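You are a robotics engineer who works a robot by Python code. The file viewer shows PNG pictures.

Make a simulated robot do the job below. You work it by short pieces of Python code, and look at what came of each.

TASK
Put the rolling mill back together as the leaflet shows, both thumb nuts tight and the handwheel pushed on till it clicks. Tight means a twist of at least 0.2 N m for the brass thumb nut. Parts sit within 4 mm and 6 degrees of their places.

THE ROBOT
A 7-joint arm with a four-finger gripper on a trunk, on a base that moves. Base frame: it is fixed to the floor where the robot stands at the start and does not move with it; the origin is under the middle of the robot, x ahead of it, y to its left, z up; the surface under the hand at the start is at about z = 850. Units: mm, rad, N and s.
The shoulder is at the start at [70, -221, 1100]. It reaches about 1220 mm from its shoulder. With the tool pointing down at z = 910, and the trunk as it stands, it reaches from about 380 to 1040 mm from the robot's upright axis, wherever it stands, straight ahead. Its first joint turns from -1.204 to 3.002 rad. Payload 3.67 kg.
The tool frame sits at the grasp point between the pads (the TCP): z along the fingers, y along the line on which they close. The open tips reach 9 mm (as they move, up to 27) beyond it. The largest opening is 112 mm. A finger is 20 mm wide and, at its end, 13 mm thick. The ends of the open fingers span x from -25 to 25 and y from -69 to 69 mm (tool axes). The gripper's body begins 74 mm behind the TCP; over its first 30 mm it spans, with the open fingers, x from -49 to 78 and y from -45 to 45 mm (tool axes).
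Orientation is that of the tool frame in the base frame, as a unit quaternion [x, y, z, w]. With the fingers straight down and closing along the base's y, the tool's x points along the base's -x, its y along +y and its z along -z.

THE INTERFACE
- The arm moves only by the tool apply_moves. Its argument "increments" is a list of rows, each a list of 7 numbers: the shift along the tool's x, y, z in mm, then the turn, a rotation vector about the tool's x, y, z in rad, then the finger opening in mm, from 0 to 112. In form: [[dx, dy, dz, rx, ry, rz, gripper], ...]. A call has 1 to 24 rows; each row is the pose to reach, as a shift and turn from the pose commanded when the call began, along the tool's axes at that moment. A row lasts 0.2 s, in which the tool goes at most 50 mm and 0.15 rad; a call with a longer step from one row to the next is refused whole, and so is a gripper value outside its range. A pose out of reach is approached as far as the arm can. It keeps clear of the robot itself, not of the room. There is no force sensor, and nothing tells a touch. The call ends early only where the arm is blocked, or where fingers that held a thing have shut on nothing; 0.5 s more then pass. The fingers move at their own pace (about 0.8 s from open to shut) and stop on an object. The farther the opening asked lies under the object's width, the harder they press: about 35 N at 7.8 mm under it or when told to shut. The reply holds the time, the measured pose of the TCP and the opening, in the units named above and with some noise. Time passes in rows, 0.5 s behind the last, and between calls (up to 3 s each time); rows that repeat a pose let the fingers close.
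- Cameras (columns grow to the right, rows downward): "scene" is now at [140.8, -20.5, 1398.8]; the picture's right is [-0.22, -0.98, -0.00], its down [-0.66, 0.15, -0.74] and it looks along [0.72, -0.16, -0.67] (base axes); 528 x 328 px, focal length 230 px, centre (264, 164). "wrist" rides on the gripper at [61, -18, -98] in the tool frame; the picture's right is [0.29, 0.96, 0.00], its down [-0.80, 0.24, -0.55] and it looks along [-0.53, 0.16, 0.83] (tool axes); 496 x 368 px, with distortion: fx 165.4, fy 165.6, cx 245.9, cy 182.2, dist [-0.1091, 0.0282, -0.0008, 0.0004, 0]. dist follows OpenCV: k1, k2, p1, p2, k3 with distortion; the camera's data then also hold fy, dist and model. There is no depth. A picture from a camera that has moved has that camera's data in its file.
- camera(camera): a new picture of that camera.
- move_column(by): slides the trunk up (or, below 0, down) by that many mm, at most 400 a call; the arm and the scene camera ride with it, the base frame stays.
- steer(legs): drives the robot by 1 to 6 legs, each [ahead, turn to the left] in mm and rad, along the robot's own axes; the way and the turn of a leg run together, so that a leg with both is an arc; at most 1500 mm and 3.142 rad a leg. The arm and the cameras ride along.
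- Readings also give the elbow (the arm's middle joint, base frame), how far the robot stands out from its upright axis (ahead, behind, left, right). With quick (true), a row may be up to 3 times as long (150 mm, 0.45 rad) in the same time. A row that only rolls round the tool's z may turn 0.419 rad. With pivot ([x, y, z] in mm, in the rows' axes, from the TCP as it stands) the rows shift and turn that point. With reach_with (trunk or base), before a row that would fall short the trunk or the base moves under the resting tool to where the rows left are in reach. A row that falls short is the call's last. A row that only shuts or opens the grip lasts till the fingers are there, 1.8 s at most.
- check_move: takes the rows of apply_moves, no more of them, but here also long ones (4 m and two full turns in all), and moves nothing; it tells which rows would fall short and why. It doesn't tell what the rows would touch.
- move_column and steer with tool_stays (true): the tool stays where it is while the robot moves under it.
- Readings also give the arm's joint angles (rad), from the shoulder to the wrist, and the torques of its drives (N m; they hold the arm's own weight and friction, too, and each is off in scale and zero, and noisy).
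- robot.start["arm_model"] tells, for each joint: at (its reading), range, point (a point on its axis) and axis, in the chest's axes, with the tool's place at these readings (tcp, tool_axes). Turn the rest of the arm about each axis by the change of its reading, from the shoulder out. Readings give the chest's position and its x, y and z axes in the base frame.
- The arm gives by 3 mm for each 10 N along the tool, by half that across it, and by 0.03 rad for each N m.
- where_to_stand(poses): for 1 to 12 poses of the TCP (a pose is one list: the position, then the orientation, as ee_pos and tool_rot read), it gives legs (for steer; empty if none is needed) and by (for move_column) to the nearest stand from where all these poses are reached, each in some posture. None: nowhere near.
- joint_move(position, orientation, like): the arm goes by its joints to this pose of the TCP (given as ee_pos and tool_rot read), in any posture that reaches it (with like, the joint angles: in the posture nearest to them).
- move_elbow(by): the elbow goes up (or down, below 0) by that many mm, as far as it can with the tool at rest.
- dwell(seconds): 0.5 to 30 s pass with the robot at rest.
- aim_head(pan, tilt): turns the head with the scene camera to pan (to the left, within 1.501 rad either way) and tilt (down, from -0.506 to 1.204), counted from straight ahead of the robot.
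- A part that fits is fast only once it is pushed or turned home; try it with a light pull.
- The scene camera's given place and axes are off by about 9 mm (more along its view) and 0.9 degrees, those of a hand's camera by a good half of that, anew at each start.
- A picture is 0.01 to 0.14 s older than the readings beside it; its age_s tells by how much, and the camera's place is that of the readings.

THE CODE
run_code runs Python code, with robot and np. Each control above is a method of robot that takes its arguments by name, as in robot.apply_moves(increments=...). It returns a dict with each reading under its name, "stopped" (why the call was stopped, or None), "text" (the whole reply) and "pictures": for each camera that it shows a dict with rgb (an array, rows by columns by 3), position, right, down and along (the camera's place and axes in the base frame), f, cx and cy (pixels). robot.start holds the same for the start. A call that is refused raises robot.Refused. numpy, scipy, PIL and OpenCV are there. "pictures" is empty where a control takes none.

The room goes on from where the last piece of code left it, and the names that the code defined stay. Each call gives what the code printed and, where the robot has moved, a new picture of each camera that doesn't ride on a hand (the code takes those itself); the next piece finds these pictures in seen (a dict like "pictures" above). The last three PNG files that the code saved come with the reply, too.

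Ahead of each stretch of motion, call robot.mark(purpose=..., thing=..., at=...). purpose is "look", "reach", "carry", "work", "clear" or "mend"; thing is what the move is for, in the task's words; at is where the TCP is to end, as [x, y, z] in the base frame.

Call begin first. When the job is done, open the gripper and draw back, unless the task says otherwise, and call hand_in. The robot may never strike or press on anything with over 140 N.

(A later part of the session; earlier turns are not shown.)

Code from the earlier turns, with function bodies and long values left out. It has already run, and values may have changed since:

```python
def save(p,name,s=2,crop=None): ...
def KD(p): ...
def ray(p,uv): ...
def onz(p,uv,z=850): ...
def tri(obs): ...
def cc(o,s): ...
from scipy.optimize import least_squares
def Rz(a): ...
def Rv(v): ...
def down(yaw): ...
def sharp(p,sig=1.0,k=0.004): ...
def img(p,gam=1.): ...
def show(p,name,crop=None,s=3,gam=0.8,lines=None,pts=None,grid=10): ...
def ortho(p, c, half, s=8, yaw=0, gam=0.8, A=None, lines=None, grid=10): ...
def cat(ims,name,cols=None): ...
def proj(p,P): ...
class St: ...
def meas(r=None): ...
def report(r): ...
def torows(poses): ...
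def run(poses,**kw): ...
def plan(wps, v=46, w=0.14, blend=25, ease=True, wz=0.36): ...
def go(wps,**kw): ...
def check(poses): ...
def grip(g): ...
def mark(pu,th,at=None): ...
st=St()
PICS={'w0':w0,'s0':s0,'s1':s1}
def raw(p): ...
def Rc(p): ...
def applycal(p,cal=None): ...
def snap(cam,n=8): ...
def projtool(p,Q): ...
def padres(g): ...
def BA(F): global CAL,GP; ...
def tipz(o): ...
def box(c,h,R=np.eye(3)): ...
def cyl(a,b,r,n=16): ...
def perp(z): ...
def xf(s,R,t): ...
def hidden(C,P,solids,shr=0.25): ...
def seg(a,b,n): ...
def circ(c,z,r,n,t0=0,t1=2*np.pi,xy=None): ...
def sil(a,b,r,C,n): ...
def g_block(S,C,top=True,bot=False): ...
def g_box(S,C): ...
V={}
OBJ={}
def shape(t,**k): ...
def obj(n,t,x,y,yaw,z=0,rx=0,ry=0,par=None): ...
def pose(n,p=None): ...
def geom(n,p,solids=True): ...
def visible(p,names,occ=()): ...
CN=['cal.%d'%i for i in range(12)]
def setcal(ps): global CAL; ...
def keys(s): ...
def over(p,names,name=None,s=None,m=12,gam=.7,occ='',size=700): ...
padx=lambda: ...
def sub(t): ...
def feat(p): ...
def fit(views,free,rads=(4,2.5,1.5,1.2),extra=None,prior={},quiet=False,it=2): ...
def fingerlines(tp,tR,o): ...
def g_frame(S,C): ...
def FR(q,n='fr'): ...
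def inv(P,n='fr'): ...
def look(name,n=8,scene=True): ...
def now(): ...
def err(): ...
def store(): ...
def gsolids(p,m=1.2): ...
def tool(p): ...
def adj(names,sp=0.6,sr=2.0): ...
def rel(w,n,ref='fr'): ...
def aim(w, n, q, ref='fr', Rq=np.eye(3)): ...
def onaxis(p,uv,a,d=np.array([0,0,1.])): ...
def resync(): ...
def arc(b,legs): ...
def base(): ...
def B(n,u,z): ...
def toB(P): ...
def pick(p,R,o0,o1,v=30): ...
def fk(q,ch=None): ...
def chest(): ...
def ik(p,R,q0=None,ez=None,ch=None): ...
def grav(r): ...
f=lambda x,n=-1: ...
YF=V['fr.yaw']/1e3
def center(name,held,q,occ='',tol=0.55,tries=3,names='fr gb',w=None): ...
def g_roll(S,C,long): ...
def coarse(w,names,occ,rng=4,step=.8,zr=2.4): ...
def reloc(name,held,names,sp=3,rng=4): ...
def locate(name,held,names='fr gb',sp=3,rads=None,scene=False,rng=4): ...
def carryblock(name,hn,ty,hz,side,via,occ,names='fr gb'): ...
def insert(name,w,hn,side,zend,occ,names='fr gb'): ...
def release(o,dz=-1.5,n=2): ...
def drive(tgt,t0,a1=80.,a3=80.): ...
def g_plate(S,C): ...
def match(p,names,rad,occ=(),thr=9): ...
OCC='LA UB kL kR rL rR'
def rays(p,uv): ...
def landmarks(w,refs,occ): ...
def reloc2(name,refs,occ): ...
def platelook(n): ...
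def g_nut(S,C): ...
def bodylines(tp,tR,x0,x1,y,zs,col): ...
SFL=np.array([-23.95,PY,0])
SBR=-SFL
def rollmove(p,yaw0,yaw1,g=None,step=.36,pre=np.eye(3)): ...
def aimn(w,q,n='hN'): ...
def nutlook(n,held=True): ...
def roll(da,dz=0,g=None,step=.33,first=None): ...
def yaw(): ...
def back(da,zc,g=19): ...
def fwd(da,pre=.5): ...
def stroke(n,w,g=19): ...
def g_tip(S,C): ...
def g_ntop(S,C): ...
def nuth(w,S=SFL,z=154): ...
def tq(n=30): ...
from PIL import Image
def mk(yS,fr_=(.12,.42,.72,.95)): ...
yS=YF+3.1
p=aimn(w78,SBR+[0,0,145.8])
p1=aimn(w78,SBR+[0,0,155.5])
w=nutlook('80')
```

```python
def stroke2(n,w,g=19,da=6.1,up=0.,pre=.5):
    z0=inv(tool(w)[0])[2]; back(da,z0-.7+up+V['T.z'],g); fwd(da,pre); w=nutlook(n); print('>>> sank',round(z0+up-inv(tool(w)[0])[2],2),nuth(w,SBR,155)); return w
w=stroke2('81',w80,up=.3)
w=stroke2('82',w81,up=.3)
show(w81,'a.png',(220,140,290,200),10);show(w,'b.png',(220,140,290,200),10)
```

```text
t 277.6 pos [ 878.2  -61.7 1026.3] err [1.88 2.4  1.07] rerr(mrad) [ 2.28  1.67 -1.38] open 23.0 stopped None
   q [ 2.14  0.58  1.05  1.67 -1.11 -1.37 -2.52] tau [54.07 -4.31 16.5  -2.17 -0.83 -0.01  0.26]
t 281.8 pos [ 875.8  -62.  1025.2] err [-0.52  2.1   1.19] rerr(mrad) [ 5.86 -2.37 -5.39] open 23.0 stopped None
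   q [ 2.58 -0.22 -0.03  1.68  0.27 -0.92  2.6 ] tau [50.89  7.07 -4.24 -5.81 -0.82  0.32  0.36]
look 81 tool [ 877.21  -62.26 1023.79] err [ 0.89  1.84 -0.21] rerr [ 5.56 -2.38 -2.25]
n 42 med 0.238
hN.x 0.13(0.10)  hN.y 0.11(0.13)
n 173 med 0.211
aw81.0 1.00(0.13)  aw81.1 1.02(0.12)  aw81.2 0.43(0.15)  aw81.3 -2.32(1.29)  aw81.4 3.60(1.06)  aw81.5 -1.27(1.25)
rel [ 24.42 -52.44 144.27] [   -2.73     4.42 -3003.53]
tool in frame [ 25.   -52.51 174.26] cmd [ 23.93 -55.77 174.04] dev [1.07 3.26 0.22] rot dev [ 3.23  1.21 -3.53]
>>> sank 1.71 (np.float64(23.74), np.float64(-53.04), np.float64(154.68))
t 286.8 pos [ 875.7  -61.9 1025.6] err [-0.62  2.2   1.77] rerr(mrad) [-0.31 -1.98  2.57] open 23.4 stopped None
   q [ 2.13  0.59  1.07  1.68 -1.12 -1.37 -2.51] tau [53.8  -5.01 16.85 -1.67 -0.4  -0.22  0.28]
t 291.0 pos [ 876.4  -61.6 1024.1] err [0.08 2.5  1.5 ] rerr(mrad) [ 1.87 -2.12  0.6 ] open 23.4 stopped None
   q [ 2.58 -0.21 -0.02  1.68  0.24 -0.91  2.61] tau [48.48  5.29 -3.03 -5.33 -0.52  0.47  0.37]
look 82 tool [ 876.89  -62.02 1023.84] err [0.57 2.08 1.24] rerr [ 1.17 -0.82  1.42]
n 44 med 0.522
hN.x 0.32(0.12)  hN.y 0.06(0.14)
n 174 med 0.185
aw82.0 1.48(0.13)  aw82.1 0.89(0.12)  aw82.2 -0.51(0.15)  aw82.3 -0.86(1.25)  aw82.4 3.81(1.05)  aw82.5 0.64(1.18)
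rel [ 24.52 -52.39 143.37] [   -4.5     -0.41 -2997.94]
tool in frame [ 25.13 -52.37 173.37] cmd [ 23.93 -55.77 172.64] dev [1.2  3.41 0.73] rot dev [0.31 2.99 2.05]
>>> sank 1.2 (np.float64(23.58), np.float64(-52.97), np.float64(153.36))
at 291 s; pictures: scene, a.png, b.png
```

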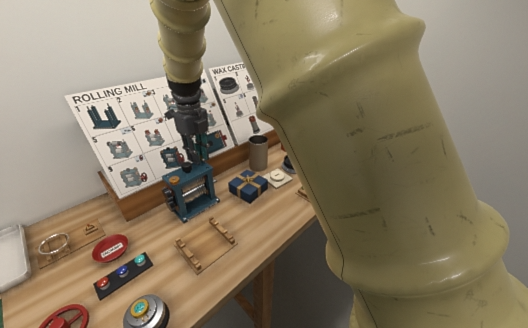

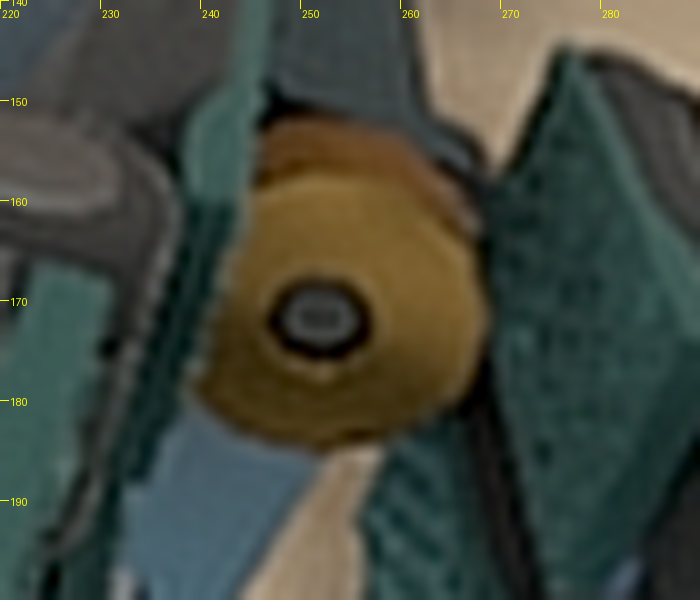

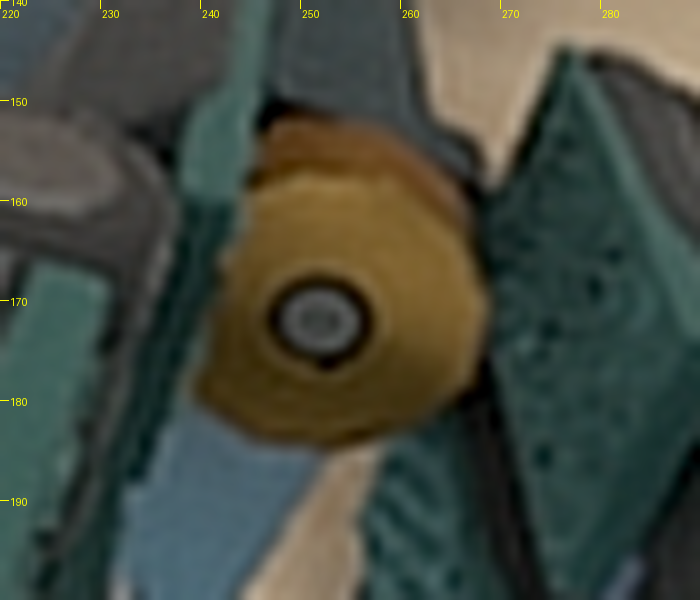

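```python
print(OBJ['n2'],OBJ['hN'],[ (k,round(v,2)) for k,v in V.items() if k.startswith('nut') or k.startswith('TP.') or k.startswith('plate')])
obj('N1',OBJ['n2'][0],SFL[0],SFL[1],0,z=139.5,par='fr')
fit([(w,'N1') for w in (w76,w77,w78,w79,w80,w81,w82)],'N1:z',rads=(2,1.5,1.2))
over(w82,'N1','a.png',size=700); over(w76,'N1','b.png',size=700)
fit([(w,'N1') for w in (w76,w77,w78,w79,w80,w81,w82)],'N1:x,y,z',rads=(2,1.5,1.2))
show(w82,'c.png',(90,80,290,220),6)
```

```text
('nut', None) ('nut', 'tool') [('plate.a', np.float64(35.0)), ('plate.b', np.float64(65.29)), ('plate.h', np.float64(10.05)), ('plate.hx', 23.95), ('plate.hy', 52.75), ('plate.r', np.float64(4.22)), ('plate.k0', 17.0), ('plate.k1', np.float64(37.74)), ('plate.rk', np.float64(15.08)), ('TP.x', np.float64(-0.58)), ('TP.y', np.float64(0.79)), ('TP.z', np.float64(129.44)), ('TP.yaw', np.float64(-4.68)), ('TP.rx', 0.0), ('TP.ry', 0.0), ('nut.R', np.float64(13.55)), ('nut.r', np.float64(9.23)), ('nut.h0', 3.5), ('nut.h', 13.0), ('nut.rh', np.float64(3.7))]
n 518 med 0.382
N1.z 141.33(0.05)
n 523 med 0.317
N1.x -24.14(0.22)  N1.y 53.44(0.17)  N1.z 140.76(0.25)
at 291 s; pictures: a.png, b.png, c.png
```

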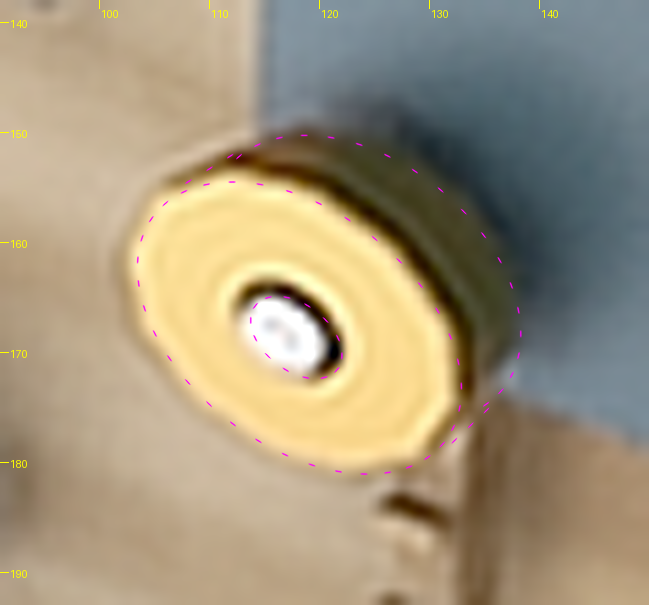

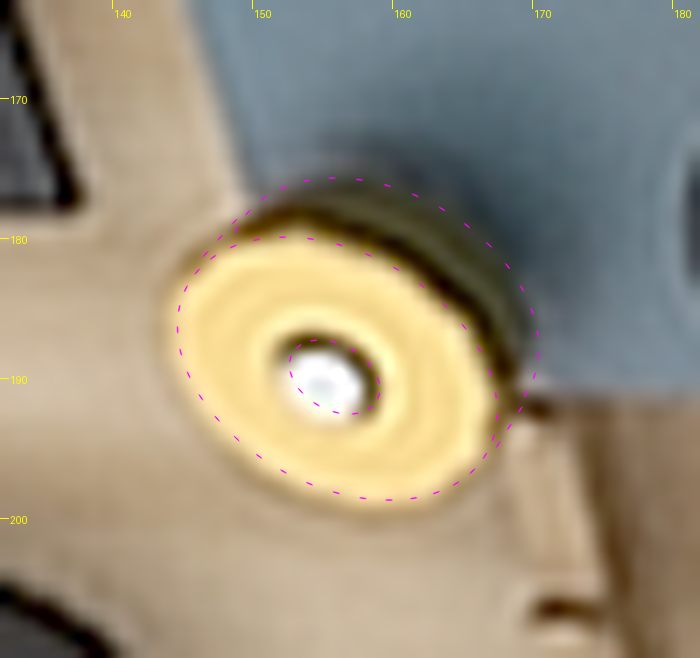

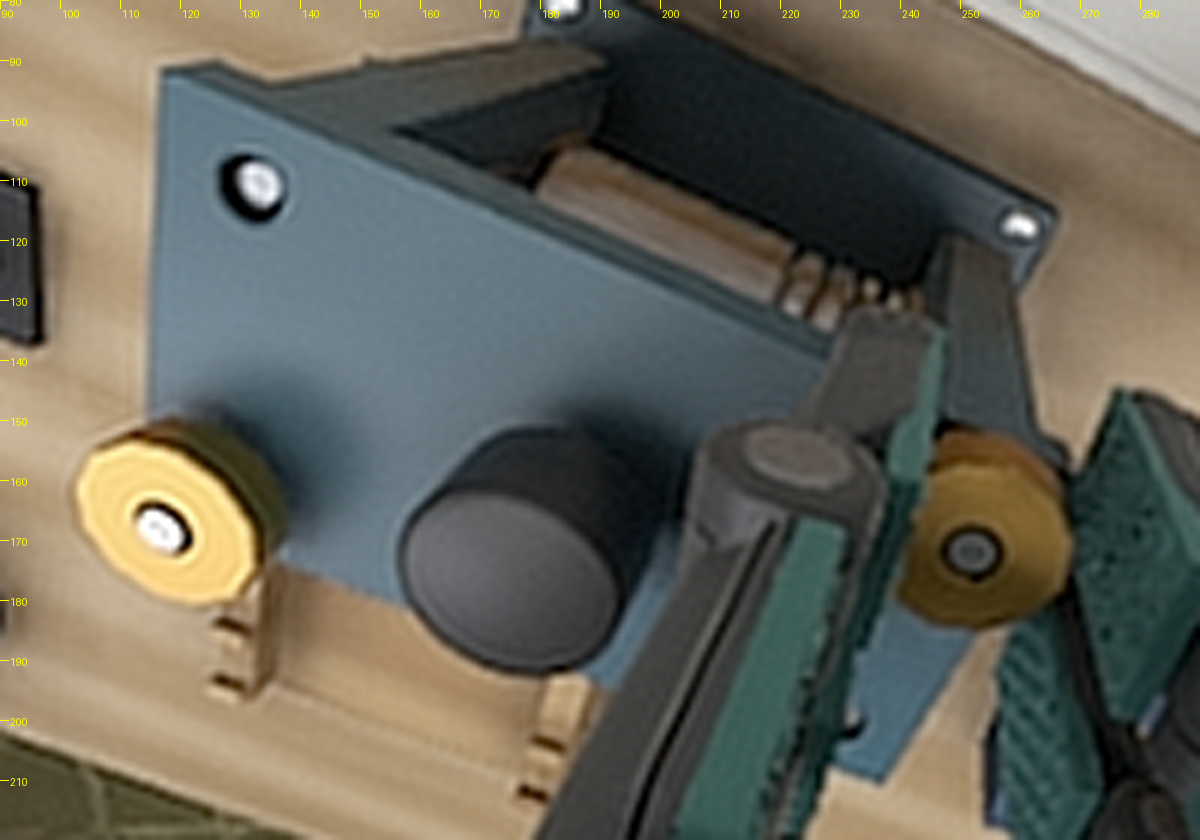

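```python
from scipy.ndimage import map_coordinates
def phase(w,zt=17.):
    tp,tR=tool(w); th=np.linspace(0,2*np.pi,240,endpoint=False); rr=np.linspace(11,16,51)
    P=tp+(rr[None,:,None]*np.stack([np.cos(th),np.sin(th),0*th],1)[:,None]+[0.3,0,zt])@tR.T
    uv=proj(w,P.reshape(-1,3))-.5; f=np.asarray(w['f32'],float)
    I=np.stack([map_coordinates(f[...,c],[uv[:,1],uv[:,0]],order=3) for c in range(3)],1).reshape(240,51,3)
    G=np.linalg.norm(np.gradient(I,axis=1),axis=2); r=rr[G[:,8:-8].argmax(1)+8]
    d=np.degrees(th); m=((d>20)&(d<215))
    out=[]
    for N in (12,):
        A=np.c_[np.ones(240),np.cos(th),np.sin(th),np.cos(N*th),np.sin(N*th)][m]
        s=least_squares(lambda x:A@x-r[m],[13.5,0,0,0,0],loss='cauchy',f_scale=.15).x
        out.append((round(np.hypot(*s[3:]),2),round(np.arctan2(s[4],s[3])/N,3)))
    return out
for k in ['72','73','75','77','79','80','81','82']: print(k,phase(PICS['w'+k]))
```

```text
72 [(np.float64(0.07), np.float64(-0.246))]
73 [(np.float64(0.05), np.float64(0.115))]
75 [(np.float64(0.14), np.float64(-0.15))]
77 [(np.float64(0.3), np.float64(-0.131))]
79 [(np.float64(0.16), np.float64(-0.094))]
80 [(np.float64(0.12), np.float64(-0.088))]
81 [(np.float64(0.14), np.float64(-0.261))]
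82 [(np.float64(0.12), np.float64(0.118))]
at 291 s; pictures: none, as the robot has not moved
```

```python
z0=inv(tool(w82)[0])[2]; back(6.1,z0-.9+V['T.z'],14); fwd(4.5,.4)
w=nutlook('83'); print(phase(w),nuth(w,SBR,153)); show(w,'b.png',(220,140,290,200),10)
```

```text
t 295.7 pos [ 876.4  -61.6 1024. ] err [0.08 2.5  1.57] rerr(mrad) [-0.61 -3.95 -3.36] open 23.4 stopped None
   q [ 2.13  0.59  1.08  1.68 -1.13 -1.37 -2.5 ] tau [54.7  -5.79 16.74 -1.52 -0.19 -0.25  0.34]
t 299.0 pos [ 877.   -60.9 1023.2] err [0.68 3.2  1.71] rerr(mrad) [  3.77 -10.09  -0.76] open 23.4 stopped None
   q [ 2.53  0.12  0.3   1.68 -0.33 -0.92  1.46] tau [51.49 -1.13  5.28 -5.55 -0.55 -0.21  0.21]
look 83 tool [ 876.2   -62.41 1022.25] err [-0.13  1.68  0.76] rerr [ 5.26 -6.42  2.94]
n 43 med 0.259
hN.x 0.27(0.10)  hN.y -0.43(0.12)
n 128 med 0.264
aw83.0 0.83(0.11)  aw83.1 1.39(0.08)  aw83.2 0.18(0.15)  aw83.3 2.82(1.17)  aw83.4 -1.71(1.34)  aw83.5 -2.06(0.92)
rel [ 24.   -52.85 142.47] [   12.26     2.18 -1399.1 ]
tool in frame [ 23.8  -52.62 172.47] cmd [ 23.93 -55.77 171.53] dev [-0.13  3.15  0.95] rot dev [ 8.06 -8.14  0.88]
[(np.float64(0.15), np.float64(0.113))] (np.float64(23.93), np.float64(-52.38), np.float64(154.91))
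at 299 s; pictures: scene, b.png
```

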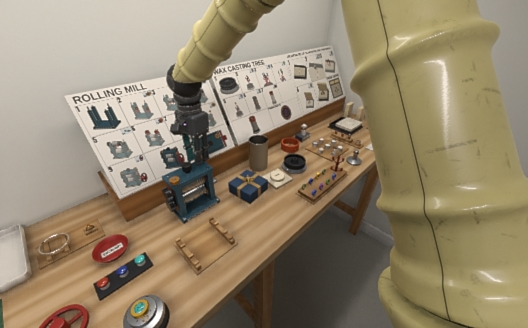

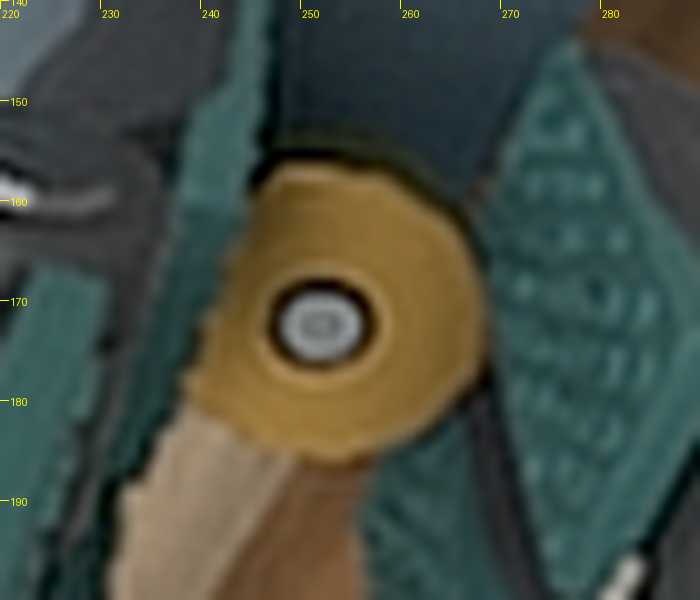

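```python
run(roll(-.8,step=.3))
w=nutlook('84'); print(phase(w),nuth(w,SBR,153)); show(w,'b.png',(220,140,290,200),10)
```

```text
t 300.2 pos [ 877.1  -60.8 1023. ] err [0.78 3.3  1.51] rerr(mrad) [ 0.66 -1.89  1.72] open 23.4 stopped None
   q [ 2.57 -0.04  0.15  1.68 -0.07 -0.89  2.05] tau [48.54  1.34  1.57 -5.74 -0.45  0.02  0.41]
look 84 tool [ 876.13  -61.35 1021.92] err [-0.19  2.75  0.43] rerr [ 0.65 -4.07 -0.79]
n 43 med 0.312
hN.x 0.76(0.10)  hN.y -0.29(0.12)
n 161 med 0.389
aw84.0 1.33(0.12)  aw84.1 1.18(0.08)  aw84.2 0.08(0.16)  aw84.3 -5.36(0.98)  aw84.4 -1.32(1.14)  aw84.5 2.38(1.03)
rel [ 23.82 -52.16 142.04] [    5.34    -7.03 -2198.39]
tool in frame [ 23.99 -51.68 172.04] cmd [ 23.93 -55.77 171.53] dev [0.06 4.09 0.51] rot dev [-4.7  -5.39  1.6 ]
[(np.float64(0.07), np.float64(0.121))] (np.float64(23.91), np.float64(-52.96), np.float64(153.96))
at 300 s; pictures: scene, b.png
```

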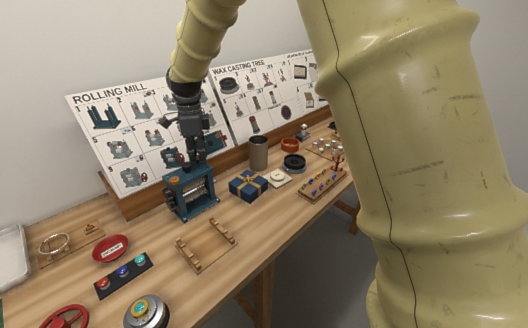

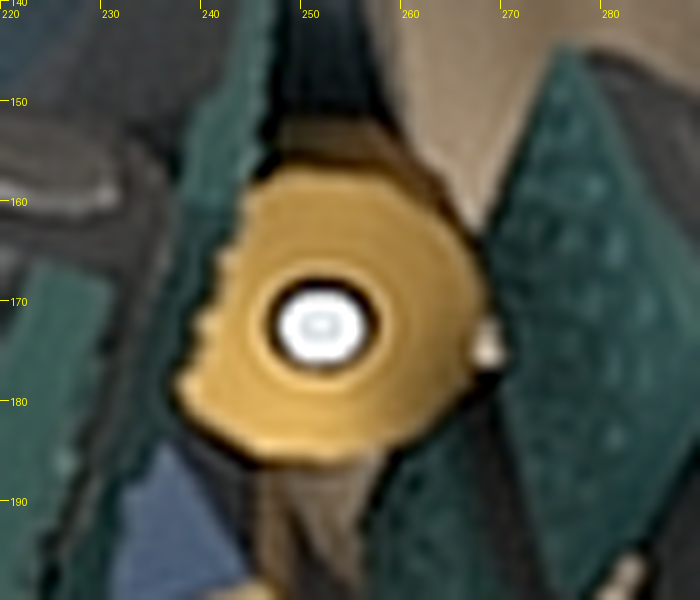

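```python
from PIL import ImageDraw
def nutview(w,zt=17.,s=9,h=18):
    tp,tR=tool(w); g=(np.arange(2*h*s)+.5)/s-h; Y,X=np.meshgrid(g,-g)
    P=tp+np.stack([X+.3,Y,0*X+zt],-1).reshape(-1,3)@tR.T; uv=proj(w,P)-.5; f=np.asarray(w['f32'],float)
    I=np.stack([map_coordinates(f[...,c],[uv[:,1],uv[:,0]],order=3) for c in range(3)],1).reshape(len(g),len(g),3)
    I=I/ (255 if I.max()>2 else 1); im=Image.fromarray((np.clip(I,0,1)**.7*255).astype('uint8')); d=ImageDraw.Draw(im); c=h*s
    for a in np.arange(12)*np.pi/6: d.line([(c+s*r*np.sin(a),c-s*r*np.cos(a)) for r in (15,17)],fill=(255,0,255))
    return im
def sheet(keys,fn,f=nutview,nc=4):
    ims=[f(PICS['w'+k]) for k in keys]; W,H=ims[0].size; S=Image.new('RGB',(W*nc,H*((len(ims)+nc-1)//nc)))
    for i,(k,im) in enumerate(zip(keys,ims)): ImageDraw.Draw(im).text((3,3),k,fill=(255,255,0)); S.paste(im,(W*(i%nc),H*(i//nc)))
    S.save(fn)
sheet(['69','70','72','73','75','77','79','80','81','82','83','84'],'a.png')
```

```text
at 300 s; pictures: a.png
```

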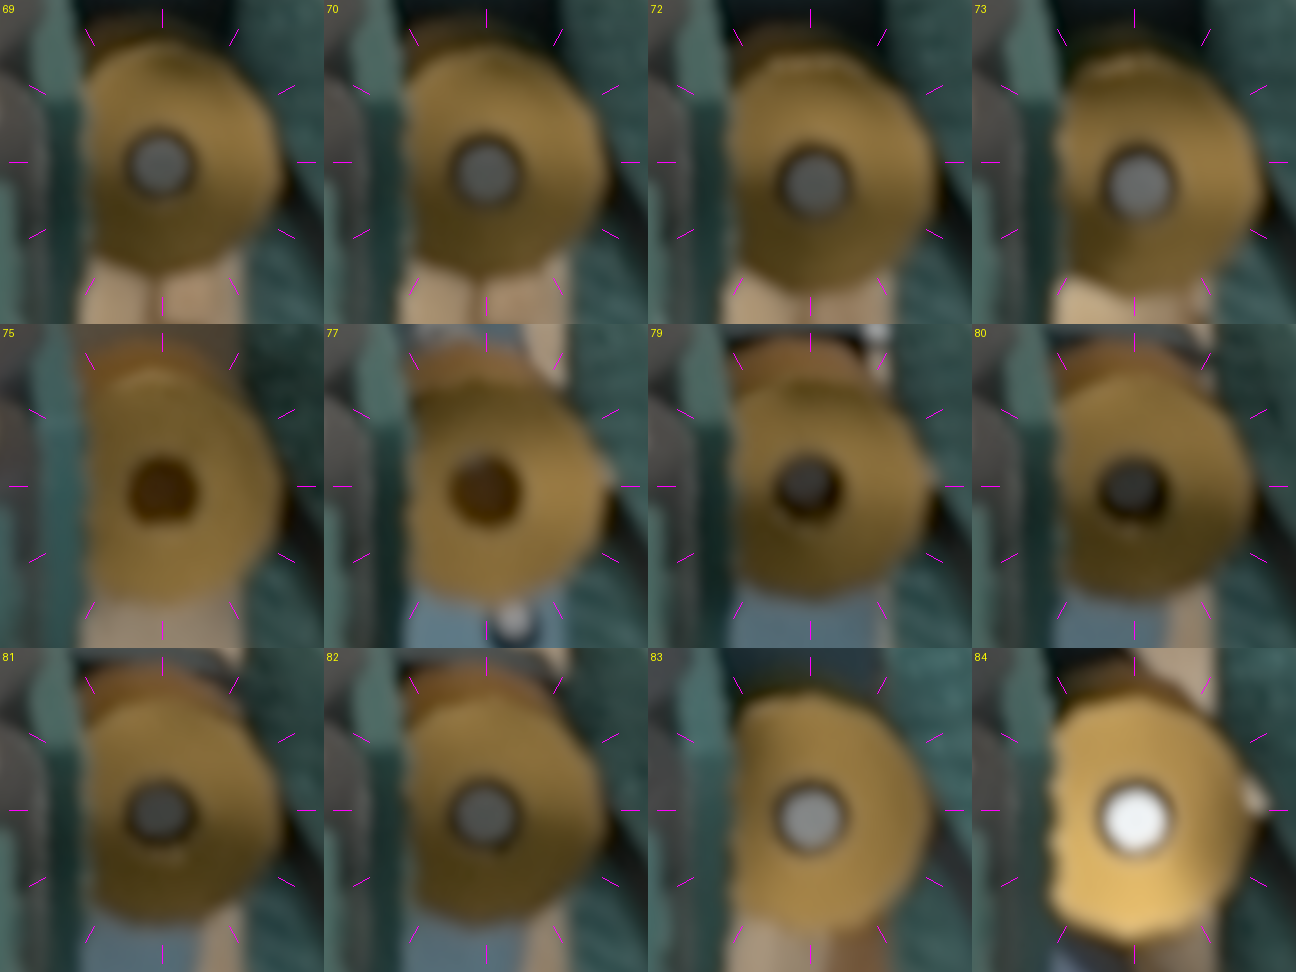

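```python
def polar(w,zt,rr,th,c=(.3,0)):
    tp,tR=tool(w); P=tp+(rr[None,:,None]*np.stack([np.cos(th),np.sin(th),0*th],1)[:,None]+[c[0],c[1],zt])@tR.T
    uv=proj(w,P.reshape(-1,3))-.5; f=np.asarray(w['f32'],float)
    return np.stack([map_coordinates(f[...,k],[uv[:,1],uv[:,0]],order=3) for k in range(3)],1).reshape(len(th),len(rr),3)
TH=np.radians(np.arange(-50,230,1.)); RR=np.arange(10,17,.05)
def outline(w):
    c=np.array([.3,0.]); zt=17.
    # centre from the dark ring round the stud
    best=min(((polar(w,z,np.array([3.6]),np.linspace(0,6.28,24),(.3,y)).mean(),z,y) for z in np.arange(11,20,.25) for y in np.arange(-1,1.1,.2)))
    _,zt,y=best; I=polar(w,zt,RR,TH,(.3,y)); return I,zt,y
rows=[];keys=['69','70','72','73','77','80','81','82','83','84']
for k in keys:
    I,zt,y=outline(PICS['w'+k]); print(k,zt,round(y,1)); I=I/(255 if I.max()>2 else 1)
    im=Image.fromarray((np.clip(I/I.max(),0,1)**.8*255).astype('uint8').transpose(1,0,2)[::-1]).resize((1120,110),Image.BICUBIC); d=ImageDraw.Draw(im); d.text((2,90),k,fill=(255,255,255))
    for a in range(-30,230,30): d.line([((a+50)*4,100),((a+50)*4,110)],fill=(0,0,255)); 
    rows.append(np.array(im))
Image.fromarray(np.concatenate(rows)).save('a.png')
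```

```text
69 16.0 -0.4
70 14.5 -0.4
72 12.5 -0.4
73 12.25 -0.4
77 16.25 -0.4
80 14.75 -0.4
81 15.75 -0.4
82 15.5 -0.4
83 15.5 -0.2
84 15.25 -0.2
at 300 s; pictures: a.png
```

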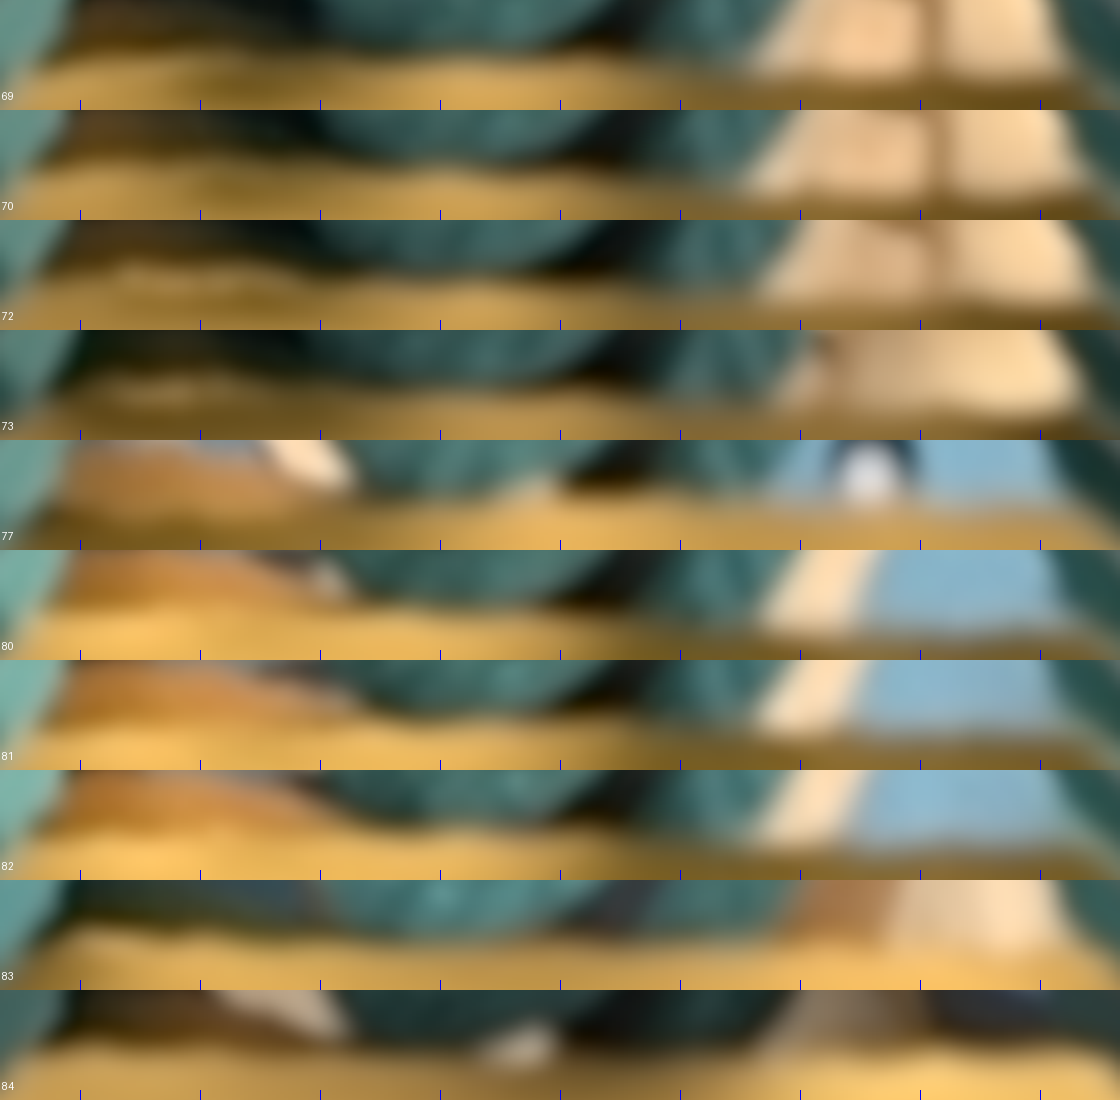

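```python
run(roll(-.8,step=.3))
w=nutlook('85'); print(phase(w),nuth(w,SBR,153))
def strip(keys,fn='a.png'):
    rows=[]
    for k in keys:
        I,zt,y=outline(PICS['w'+k]); print(k,zt,round(y,1),phase(PICS['w'+k],zt),'top',round(inv(tool(PICS['w'+k])[0])[2]-zt,2))
        im=Image.fromarray((np.clip(I/I.max(),0,1)**.8*255).astype('uint8').transpose(1,0,2)[::-1]).resize((1120,170),Image.BICUBIC); d=ImageDraw.Draw(im); d.text((2,150),k,fill=(255,255,255))
        for a in range(-30,230,30): d.line([((a+50)*4,150),((a+50)*4,170)],fill=(0,0,255)); 
        rows.append(np.array(im))
    Image.fromarray(np.concatenate(rows)).save(fn)
strip(['70','72','73','82','84','85']); show(w,'b.png',(220,140,290,200),10)
```

```text
t 301.3 pos [ 877.1  -60.8 1022.9] err [0.78 3.3  1.41] rerr(mrad) [ 1.62 -6.11 -3.39] open 23.4 stopped None
   q [ 2.58 -0.2  -0.    1.68  0.22 -0.9   2.63] tau [48.39  6.   -3.24 -5.4  -0.36  0.23  0.34]
look 85 tool [ 875.98  -63.56 1022.06] err [-0.35  0.54  0.57] rerr [-0.38 -3.89 -0.38]
Traceback (most recent call last):
  File "code115", line 2, in <module>
    w=nutlook('85'); print(phase(w),nuth(w,SBR,153))
  File "code79", line 4, in nutlook
    keep=dict(V); fit([(w,'hN','fr')],'hN:x,y',rads=(2,1.2)); V.update(keep)
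                  ~~~^^^^^^^^^^^^^^^^^^^^^^^^^^^^^^^^^^^^^^^
TypeError: 'list' object is not callable
at 301 s; pictures: scene
```

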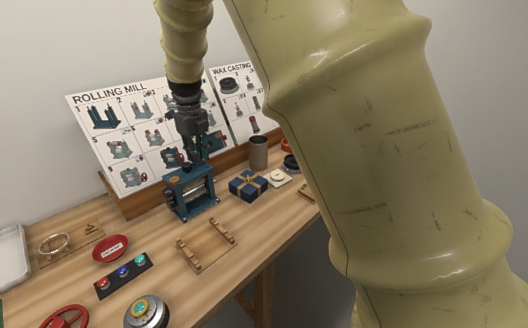

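```python
import types,dis
def gl(co):
    s={i.argval for i in dis.get_instructions(co) if i.opname=='LOAD_GLOBAL'}
    for c_ in co.co_consts:
        if isinstance(c_,types.CodeType): s|=gl(c_)
    return s
mine={'rows','keys','I','zt','y','k','im','d','a','b','c','X','e','obs','nm','q','el','cp','cR','dz','P1','tg','pl','p','w','r','N2','y0','yN','yS','mk','z0','F','f','wa','wb','p1','TH','RR','phase','polar','outline','sheet','nutview','tq','uv'}
for n_,F_ in list(globals().items()):
    if isinstance(F_,types.FunctionType) and F_.__code__.co_filename.startswith('code'):
        u_=gl(F_.__code__)&mine
        if u_: print(n_,F_.__code__.co_filename,u_)
print(type(fit))
dis.dis(fit.__code__,depth=0)
```

```text
3 (1)
                LOAD_FAST               17 (r)
                LOAD_CONST               0 (None)
                LOAD_FAST               13 (ne)
                BINARY_SLICE
                LOAD_FAST               12 (rad)
                LOAD_CONST              19 (4)
                BINARY_OP               11 (/)
                LOAD_FAST               20 (_)
                LOAD_CONST               8 (2)
                COMPARE_OP              18 (bool(<))
                POP_JUMP_IF_FALSE        2 (to L54)
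                LOAD_CONST               8 (2)
                JUMP_FORWARD             1 (to L55)
       L54:     LOAD_CONST               3 (1)
       L55:     BINARY_OP                5 (*)
                BINARY_OP               11 (/)
                LOAD_CONST               8 (2)
                BINARY_OP                8 (**)
                BINARY_OP                0 (+)
                CALL                     1
                BINARY_OP               11 (/)
                LOAD_FAST               21 (w)
                LOAD_CONST               0 (None)
                LOAD_FAST               13 (ne)
                STORE_SLICE

  19            LOAD_FAST               19 (J)
                LOAD_FAST               21 (w)
                LOAD_CONST               0 (None)
                LOAD_CONST               0 (None)
                BUILD_SLICE              2
                LOAD_CONST               0 (None)
                BUILD_TUPLE              2
                BINARY_SUBSCR
                BINARY_OP                5 (*)
                STORE_FAST              22 (A)
                LOAD_FAST               11 (x)
                LOAD_GLOBAL              4 (np)
                LOAD_ATTR               42 (linalg)
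                LOAD_ATTR               45 (solve + NULL|self)
                LOAD_FAST               22 (A)
                LOAD_ATTR               34 (T)
                LOAD_FAST               22 (A)
                BINARY_OP                4 (@)
                LOAD_FAST               22 (A)
                LOAD_ATTR               34 (T)
                LOAD_FAST               17 (r)
                LOAD_FAST               21 (w)
                BINARY_OP                5 (*)
                BINARY_OP                4 (@)
                CALL                     2
                BINARY_OP               10 (-)
                STORE_FAST              11 (x)
                LOAD_FAST               16 (res)
                PUSH_NULL
                LOAD_FAST               11 (x)
                CALL                     1
                STORE_FAST              17 (r)
                JUMP_BACKWARD          172 (to L53)

  17   L56:     END_FOR
                POP_TOP
                EXTENDED_ARG             1
                JUMP_BACKWARD          502 (to L36)

   8   L57:     END_FOR
                POP_TOP

  20            LOAD_GLOBAL             23 (setcal + NULL)
                LOAD_GLOBAL             46 (PICS)
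                LOAD_ATTR               49 (values + NULL|self)
                CALL                     0
                CALL                     1
                POP_TOP

  21            LOAD_CONST              20 (0.4)
                LOAD_GLOBAL              4 (np)
                LOAD_ATTR               41 (sqrt + NULL|self)
                LOAD_GLOBAL              4 (np)
                LOAD_ATTR               51 (diag + NULL|self)
                LOAD_GLOBAL              4 (np)
                LOAD_ATTR               42 (linalg)
                LOAD_ATTR               53 (inv + NULL|self)
                LOAD_FAST_CHECK         22 (A)
                LOAD_ATTR               34 (T)
                LOAD_FAST               22 (A)
                BINARY_OP                4 (@)
                CALL                     1
                CALL                     1
                CALL                     1
                BINARY_OP                5 (*)
                STORE_FAST              23 (sd)

  22            LOAD_FAST                5 (quiet)
                TO_BOOL
                POP_JUMP_IF_TRUE       117 (to L58)

  23            LOAD_GLOBAL             55 (print + NULL)
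                LOAD_CONST              21 ('n')
                LOAD_FAST_CHECK         13 (ne)
                LOAD_CONST              22 ('med')
                LOAD_GLOBAL             57 (round + NULL)
                LOAD_GLOBAL             15 (float + NULL)
                LOAD_GLOBAL              4 (np)
                LOAD_ATTR               59 (median + NULL|self)
                LOAD_GLOBAL              4 (np)
                LOAD_ATTR               61 (abs + NULL|self)
                LOAD_FAST_CHECK         17 (r)
                LOAD_CONST               0 (None)
                LOAD_FAST               13 (ne)
                BINARY_SLICE
                CALL                     1
                CALL                     1
                CALL                     1
                LOAD_CONST              23 (3)
                CALL                     2
                CALL                     4
                POP_TOP
                LOAD_GLOBAL             55 (print + NULL)
                LOAD_CONST              24 ('  ')
                LOAD_ATTR               63 (join + NULL|self)
                LOAD_CONST              25 (<code object <genexpr> at 0x7fc7101c7220, file "<string>", line 23>)
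                MAKE_FUNCTION
                LOAD_GLOBAL             65 (zip + NULL)
                LOAD_DEREF              24 (K)
                LOAD_FAST               23 (sd)
                CALL                     2
                GET_ITER
                CALL                     0
                CALL                     1
                CALL                     1
                POP_TOP

  24   L58:     LOAD_DEREF              25 (M)
                RETURN_VALUE

  --   L59:     SWAP                     2
                POP_TOP

   2            SWAP                     2
                STORE_FAST               7 (k)
                RERAISE                  0

  --   L60:     SWAP                     2
                POP_TOP

   2            SWAP                     2
                STORE_FAST               7 (k)
                RERAISE                  0

  --   L61:     SWAP                     2
                POP_TOP

   2            SWAP                     2
                STORE_FAST               8 (v)
                RERAISE                  0

  --   L62:     SWAP                     2
                POP_TOP

   2            SWAP                     2
                STORE_FAST               9 (q)
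                RERAISE                  0

  --   L63:     SWAP                     2
                POP_TOP

   3            SWAP                     2
                STORE_FAST               7 (k)
                RERAISE                  0

  --   L64:     SWAP                     2
                POP_TOP

   7            SWAP                     2
                STORE_FAST               7 (k)
                RERAISE                  0

  --   L65:     SWAP                     2
                POP_TOP

   9            SWAP                     2
                STORE_FAST               8 (v)
                RERAISE                  0

  --   L66:     SWAP                     2
                POP_TOP

  10            SWAP                     2
                STORE_FAST              14 (m)
                RERAISE                  0

  --   L67:     SWAP                     2
                POP_TOP

  16            SWAP                     2
                STORE_FAST              18 (e)
                RERAISE                  0
ExceptionTable:
  L1 to L3 -> L59 [2]
  L4 to L6 -> L59 [2]
  L7 to L10 -> L60 [4]
  L11 to L14 -> L61 [2]
  L15 to L18 -> L62 [3]
  L21 to L26 -> L63 [4]
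  L32 to L35 -> L64 [4]
  L37 to L42 -> L65 [5]
  L43 to L48 -> L66 [5]
  L49 to L52 -> L67 [5]
at 301 s; pictures: none, as the robot has not moved
```

```python
for n_,F_ in list(globals().items()):
    if isinstance(F_,types.FunctionType) and F_.__globals__ is globals():
        u_=gl(F_.__code__)&mine
        if u_: print(n_,F_.__code__.co_filename,u_)
import linecache
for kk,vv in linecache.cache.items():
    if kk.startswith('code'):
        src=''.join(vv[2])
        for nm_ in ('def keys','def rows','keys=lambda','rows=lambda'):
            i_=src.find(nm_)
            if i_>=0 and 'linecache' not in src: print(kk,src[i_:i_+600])
print([ (i.opname,i.argval) for i in list(dis.get_instructions(fit))[:40]])
```

```text
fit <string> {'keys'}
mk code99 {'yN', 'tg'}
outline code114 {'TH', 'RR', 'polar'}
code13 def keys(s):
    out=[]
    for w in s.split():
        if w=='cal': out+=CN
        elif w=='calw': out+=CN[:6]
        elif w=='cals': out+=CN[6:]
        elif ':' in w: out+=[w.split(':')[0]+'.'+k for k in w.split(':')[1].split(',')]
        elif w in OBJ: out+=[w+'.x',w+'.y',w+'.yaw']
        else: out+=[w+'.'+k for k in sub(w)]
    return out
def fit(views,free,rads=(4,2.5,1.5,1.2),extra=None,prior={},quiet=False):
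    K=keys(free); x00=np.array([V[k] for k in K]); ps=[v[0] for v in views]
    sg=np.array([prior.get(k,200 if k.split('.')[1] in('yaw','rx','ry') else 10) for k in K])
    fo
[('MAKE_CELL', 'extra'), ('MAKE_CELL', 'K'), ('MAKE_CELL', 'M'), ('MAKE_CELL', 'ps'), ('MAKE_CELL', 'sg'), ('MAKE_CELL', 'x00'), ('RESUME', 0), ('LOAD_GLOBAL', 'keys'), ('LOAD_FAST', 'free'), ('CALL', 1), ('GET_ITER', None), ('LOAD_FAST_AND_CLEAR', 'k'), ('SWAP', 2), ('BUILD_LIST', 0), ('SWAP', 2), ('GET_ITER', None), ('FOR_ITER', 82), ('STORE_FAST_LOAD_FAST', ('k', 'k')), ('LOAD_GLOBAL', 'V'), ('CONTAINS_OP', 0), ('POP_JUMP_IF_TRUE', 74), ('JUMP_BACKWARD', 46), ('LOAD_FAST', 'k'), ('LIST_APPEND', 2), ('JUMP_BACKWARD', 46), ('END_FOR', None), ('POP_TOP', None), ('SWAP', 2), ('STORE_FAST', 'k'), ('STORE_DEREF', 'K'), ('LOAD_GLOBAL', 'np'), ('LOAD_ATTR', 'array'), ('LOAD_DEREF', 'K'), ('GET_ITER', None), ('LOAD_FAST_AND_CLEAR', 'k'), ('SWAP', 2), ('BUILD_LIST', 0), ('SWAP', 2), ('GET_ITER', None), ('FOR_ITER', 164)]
at 301 s; pictures: none, as the robot has not moved
```

```python
def keys(s):
    out=[]
    for w in s.split():
        if w=='cal': out+=CN
        elif w=='calw': out+=CN[:6]
        elif w=='cals': out+=CN[6:]
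        elif ':' in w: out+=[w.split(':')[0]+'.'+k for k in w.split(':')[1].split(',')]
        elif w in OBJ: out+=[w+'.x',w+'.y',w+'.yaw']
        else: out+=[w+'.'+k for k in sub(w)]
    return out
w=nutlook('85'); print(phase(w),nuth(w,SBR,153))
def strip(ks,fn='a.png'):
    rows=[]
    for k in ks:
        I,zt,y=outline(PICS['w'+k]); print(k,zt,round(y,1),phase(PICS['w'+k],zt),'top',round(inv(tool(PICS['w'+k])[0])[2]-zt,2))
        im=Image.fromarray((np.clip(I/I.max(),0,1)**.8*255).astype('uint8').transpose(1,0,2)[::-1]).resize((1120,170),Image.BICUBIC); d=ImageDraw.Draw(im); d.text((2,150),k,fill=(255,255,255))
        for a in range(-30,230,30): d.line([((a+50)*4,150),((a+50)*4,170)],fill=(0,0,255)); 
        rows.append(np.array(im))
    Image.fromarray(np.concatenate(rows)).save(fn)
strip(['70','72','73','82','84','85']); show(w,'b.png',(220,140,290,200),10); show(w70,'c.png',(220,140,290,200),10)
```

```text
look 85 tool [ 875.98  -63.56 1022.06] err [-0.35  0.54  0.57] rerr [-0.38 -3.89 -0.38]
n 43 med 0.282
hN.x 0.23(0.10)  hN.y -0.32(0.12)
n 173 med 0.225
aw85.0 2.30(0.13)  aw85.1 2.42(0.11)  aw85.2 -0.16(0.15)  aw85.3 -0.85(1.27)  aw85.4 3.48(1.06)  aw85.5 -2.16(1.28)
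rel [ 24.53 -52.45 141.93] [    0.96    -1.69 -3002.54]
tool in frame [ 25.04 -52.41 171.93] cmd [ 23.93 -55.77 171.53] dev [1.1  3.36 0.4 ] rot dev [-1.23 -0.41 -2.54]
[(np.float64(0.18), np.float64(0.067))] (np.float64(23.74), np.float64(-52.95), np.float64(152.24))
70 14.5 -0.4 [(np.float64(0.07), np.float64(0.084))] top 157.54
72 12.5 -0.4 [(np.float64(0.11), np.float64(0.239))] top 157.9
73 12.25 -0.4 [(np.float64(0.15), np.float64(0.089))] top 156.82
82 15.5 -0.4 [(np.float64(0.11), np.float64(0.113))] top 157.87
84 15.25 -0.2 [(np.float64(0.1), np.float64(0.111))] top 156.79
85 14.5 -0.4 [(np.float64(0.03), np.float64(0.068))] top 157.43
at 301 s; pictures: a.png, b.png, c.png
```

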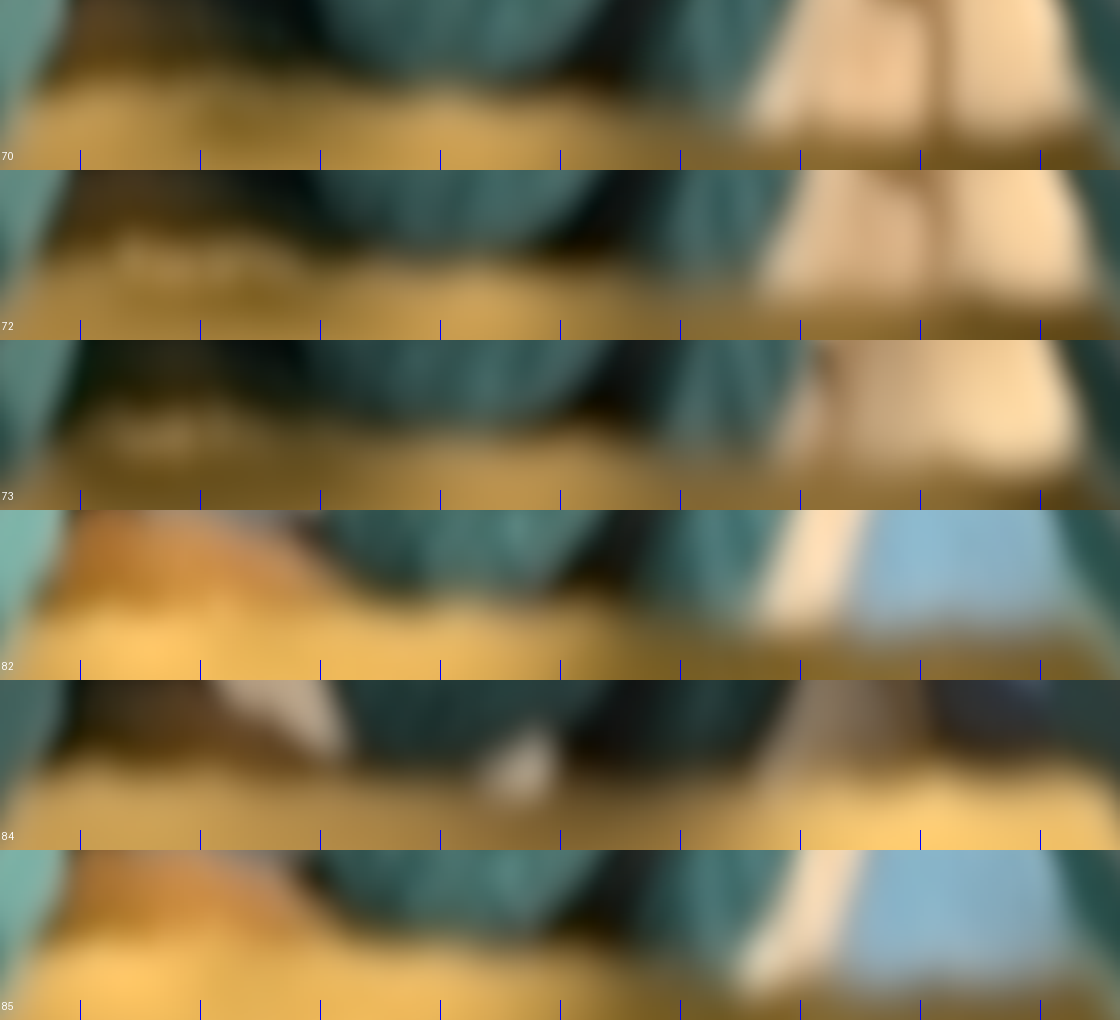

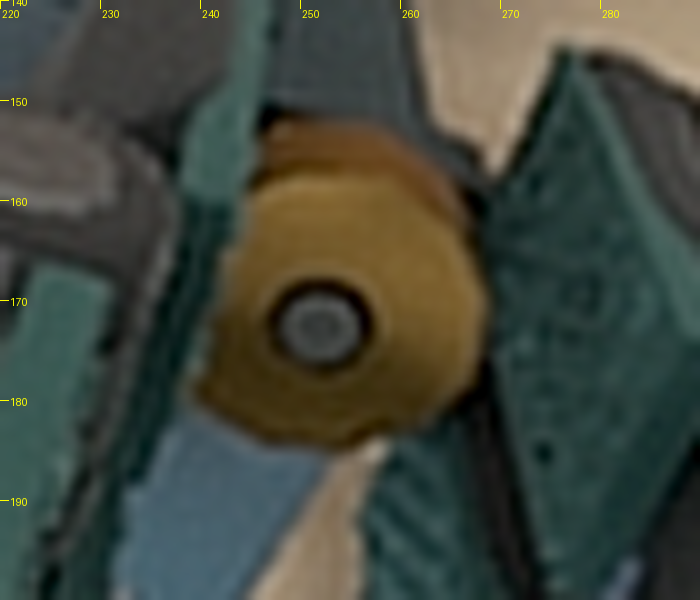

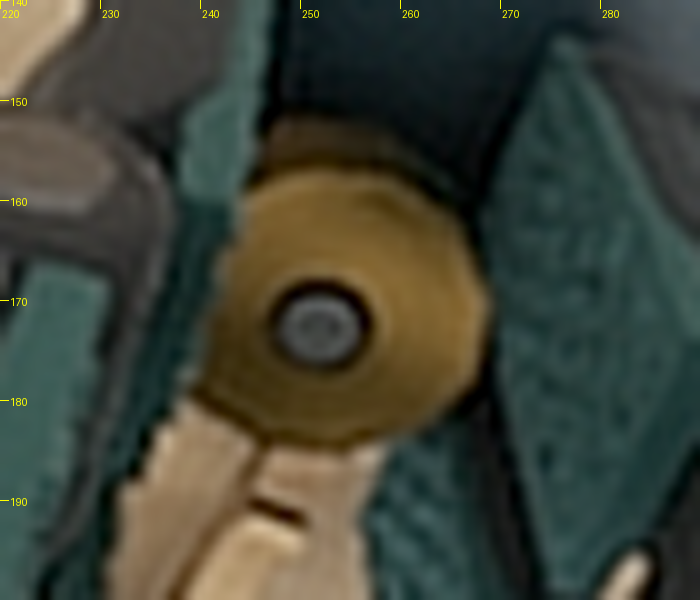

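```python
back(2.62,st.p[2]-.3,14); run(roll(-1.83,step=.3))
w=nutlook('86'); print(phase(w),nuth(w,SBR,153)); strip(['84','85','86']); show(w,'b.png',(220,140,290,200),10)
```

```text
t 304.2 pos [ 876.5  -61.6 1021.3] err [0.18 2.5  0.11] rerr(mrad) [ 0.63 -4.43 -2.91] open 22.8 stopped None
   q [ 2.46  0.29  0.51  1.68 -0.63 -1.02  0.67] tau [51.99 -3.34  9.23 -4.37 -0.56 -0.13  0.25]
t 306.2 pos [ 876.6  -61.8 1021.2] err [0.28 2.3  0.01] rerr(mrad) [ 1.24  2.54 -5.37] open 23.5 stopped None
   q [ 2.57 -0.04  0.15  1.68 -0.05 -0.9   2.06] tau [51.6   2.85  1.36 -4.75 -0.68  0.34  0.23]
look 86 tool [ 877.53  -62.17 1022.33] err [1.21 1.93 1.14] rerr [ 1.31  0.04 -2.15]
n 43 med 0.352
hN.x 0.86(0.10)  hN.y -0.26(0.12)
n 162 med 0.304
aw86.0 -0.03(0.11)  aw86.1 1.86(0.08)  aw86.2 -0.83(0.15)  aw86.3 -5.17(0.98)  aw86.4 -0.93(1.04)  aw86.5 -0.58(1.03)
rel [ 23.77 -52.29 141.54] [    0.14    -4.9  -2212.73]
tool in frame [ 24.08 -51.8  171.54] cmd [ 23.93 -55.77 171.23] dev [0.14 3.97 0.31] rot dev [-3.86 -0.89 -2.73]
[(np.float64(0.11), np.float64(-0.014))] (np.float64(23.67), np.float64(-52.78), np.float64(154.01))
84 15.25 -0.2 [(np.float64(0.1), np.float64(0.111))] top 156.79
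85 14.5 -0.4 [(np.float64(0.03), np.float64(0.068))] top 157.43
86 15.25 -0.2 [(np.float64(0.1), np.float64(-0.027))] top 156.29
at 306 s; pictures: scene, a.png, b.png
```

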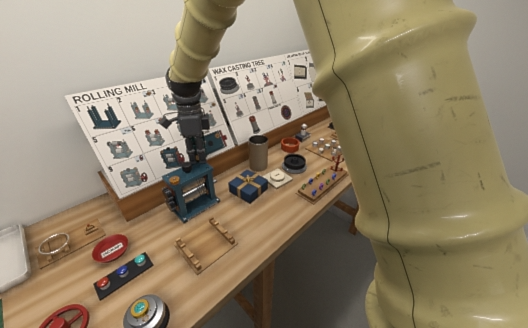

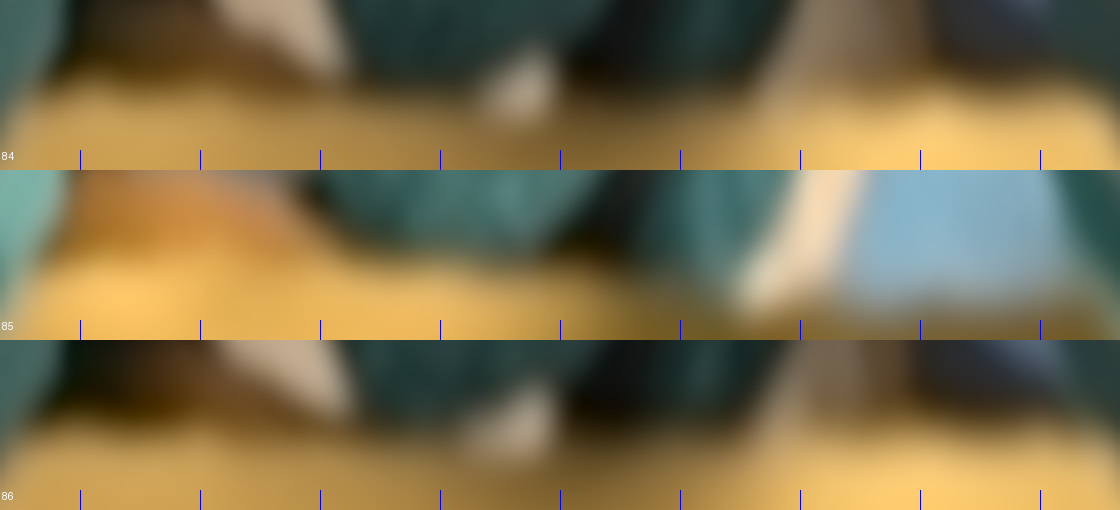

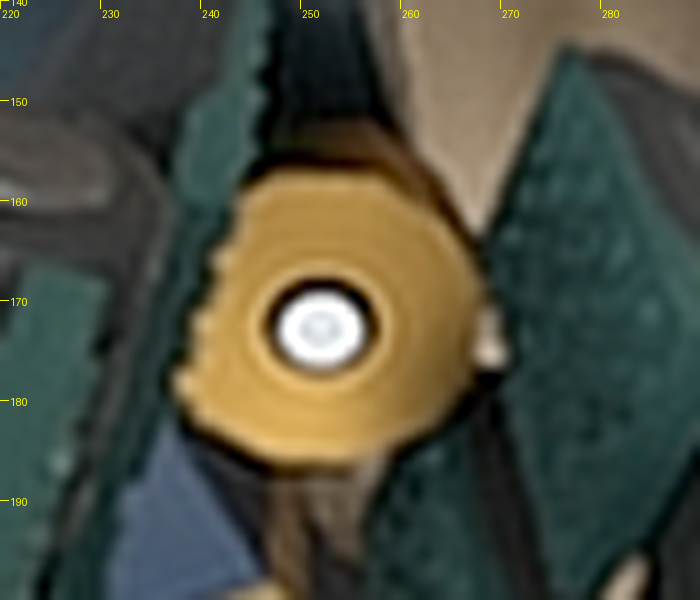

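```python
run([(st.p,st.R@Rz(.1),14),(st.p,st.R@Rz(.22),14)])
w=nutlook('87'); print(phase(w),nuth(w,SBR,153)); strip(['84','86','87']); show(w,'b.png',(220,140,290,200),10)
```

```text
t 307.0 pos [ 876.5  -61.7 1021.3] err [0.18 2.4  0.11] rerr(mrad) [1.95 0.44 4.39] open 22.7 stopped None
   q [ 2.57 -0.08  0.11  1.68  0.01 -0.89  2.22] tau [50.46  3.42 -0.12 -5.61 -0.27  0.32  0.44]
look 87 tool [ 876.15  -61.5  1021.94] err [-0.17  2.6   0.75] rerr [-0.96  0.07  4.87]
n 42 med 0.265
hN.x 0.67(0.10)  hN.y -0.44(0.11)
n 168 med 0.275
aw87.0 1.60(0.12)  aw87.1 0.39(0.10)  aw87.2 0.06(0.16)  aw87.3 -0.73(1.03)  aw87.4 1.98(1.07)  aw87.5 0.26(0.97)
rel [ 24.04 -52.87 142.04] [   -2.84    -1.94 -2424.86]
tool in frame [ 24.53 -52.51 172.04] cmd [ 23.93 -55.77 171.23] dev [0.59 3.26 0.81] rot dev [-1.69  2.05  5.14]
[(np.float64(0.13), np.float64(-0.198))] (np.float64(23.7), np.float64(-53.64), np.float64(153.6))
84 15.25 -0.2 [(np.float64(0.1), np.float64(0.111))] top 156.79
86 15.25 -0.2 [(np.float64(0.1), np.float64(-0.027))] top 156.29
87 15.25 -0.2 [(np.float64(0.14), np.float64(-0.243))] top 156.79
at 307 s; pictures: scene, a.png, b.png
```

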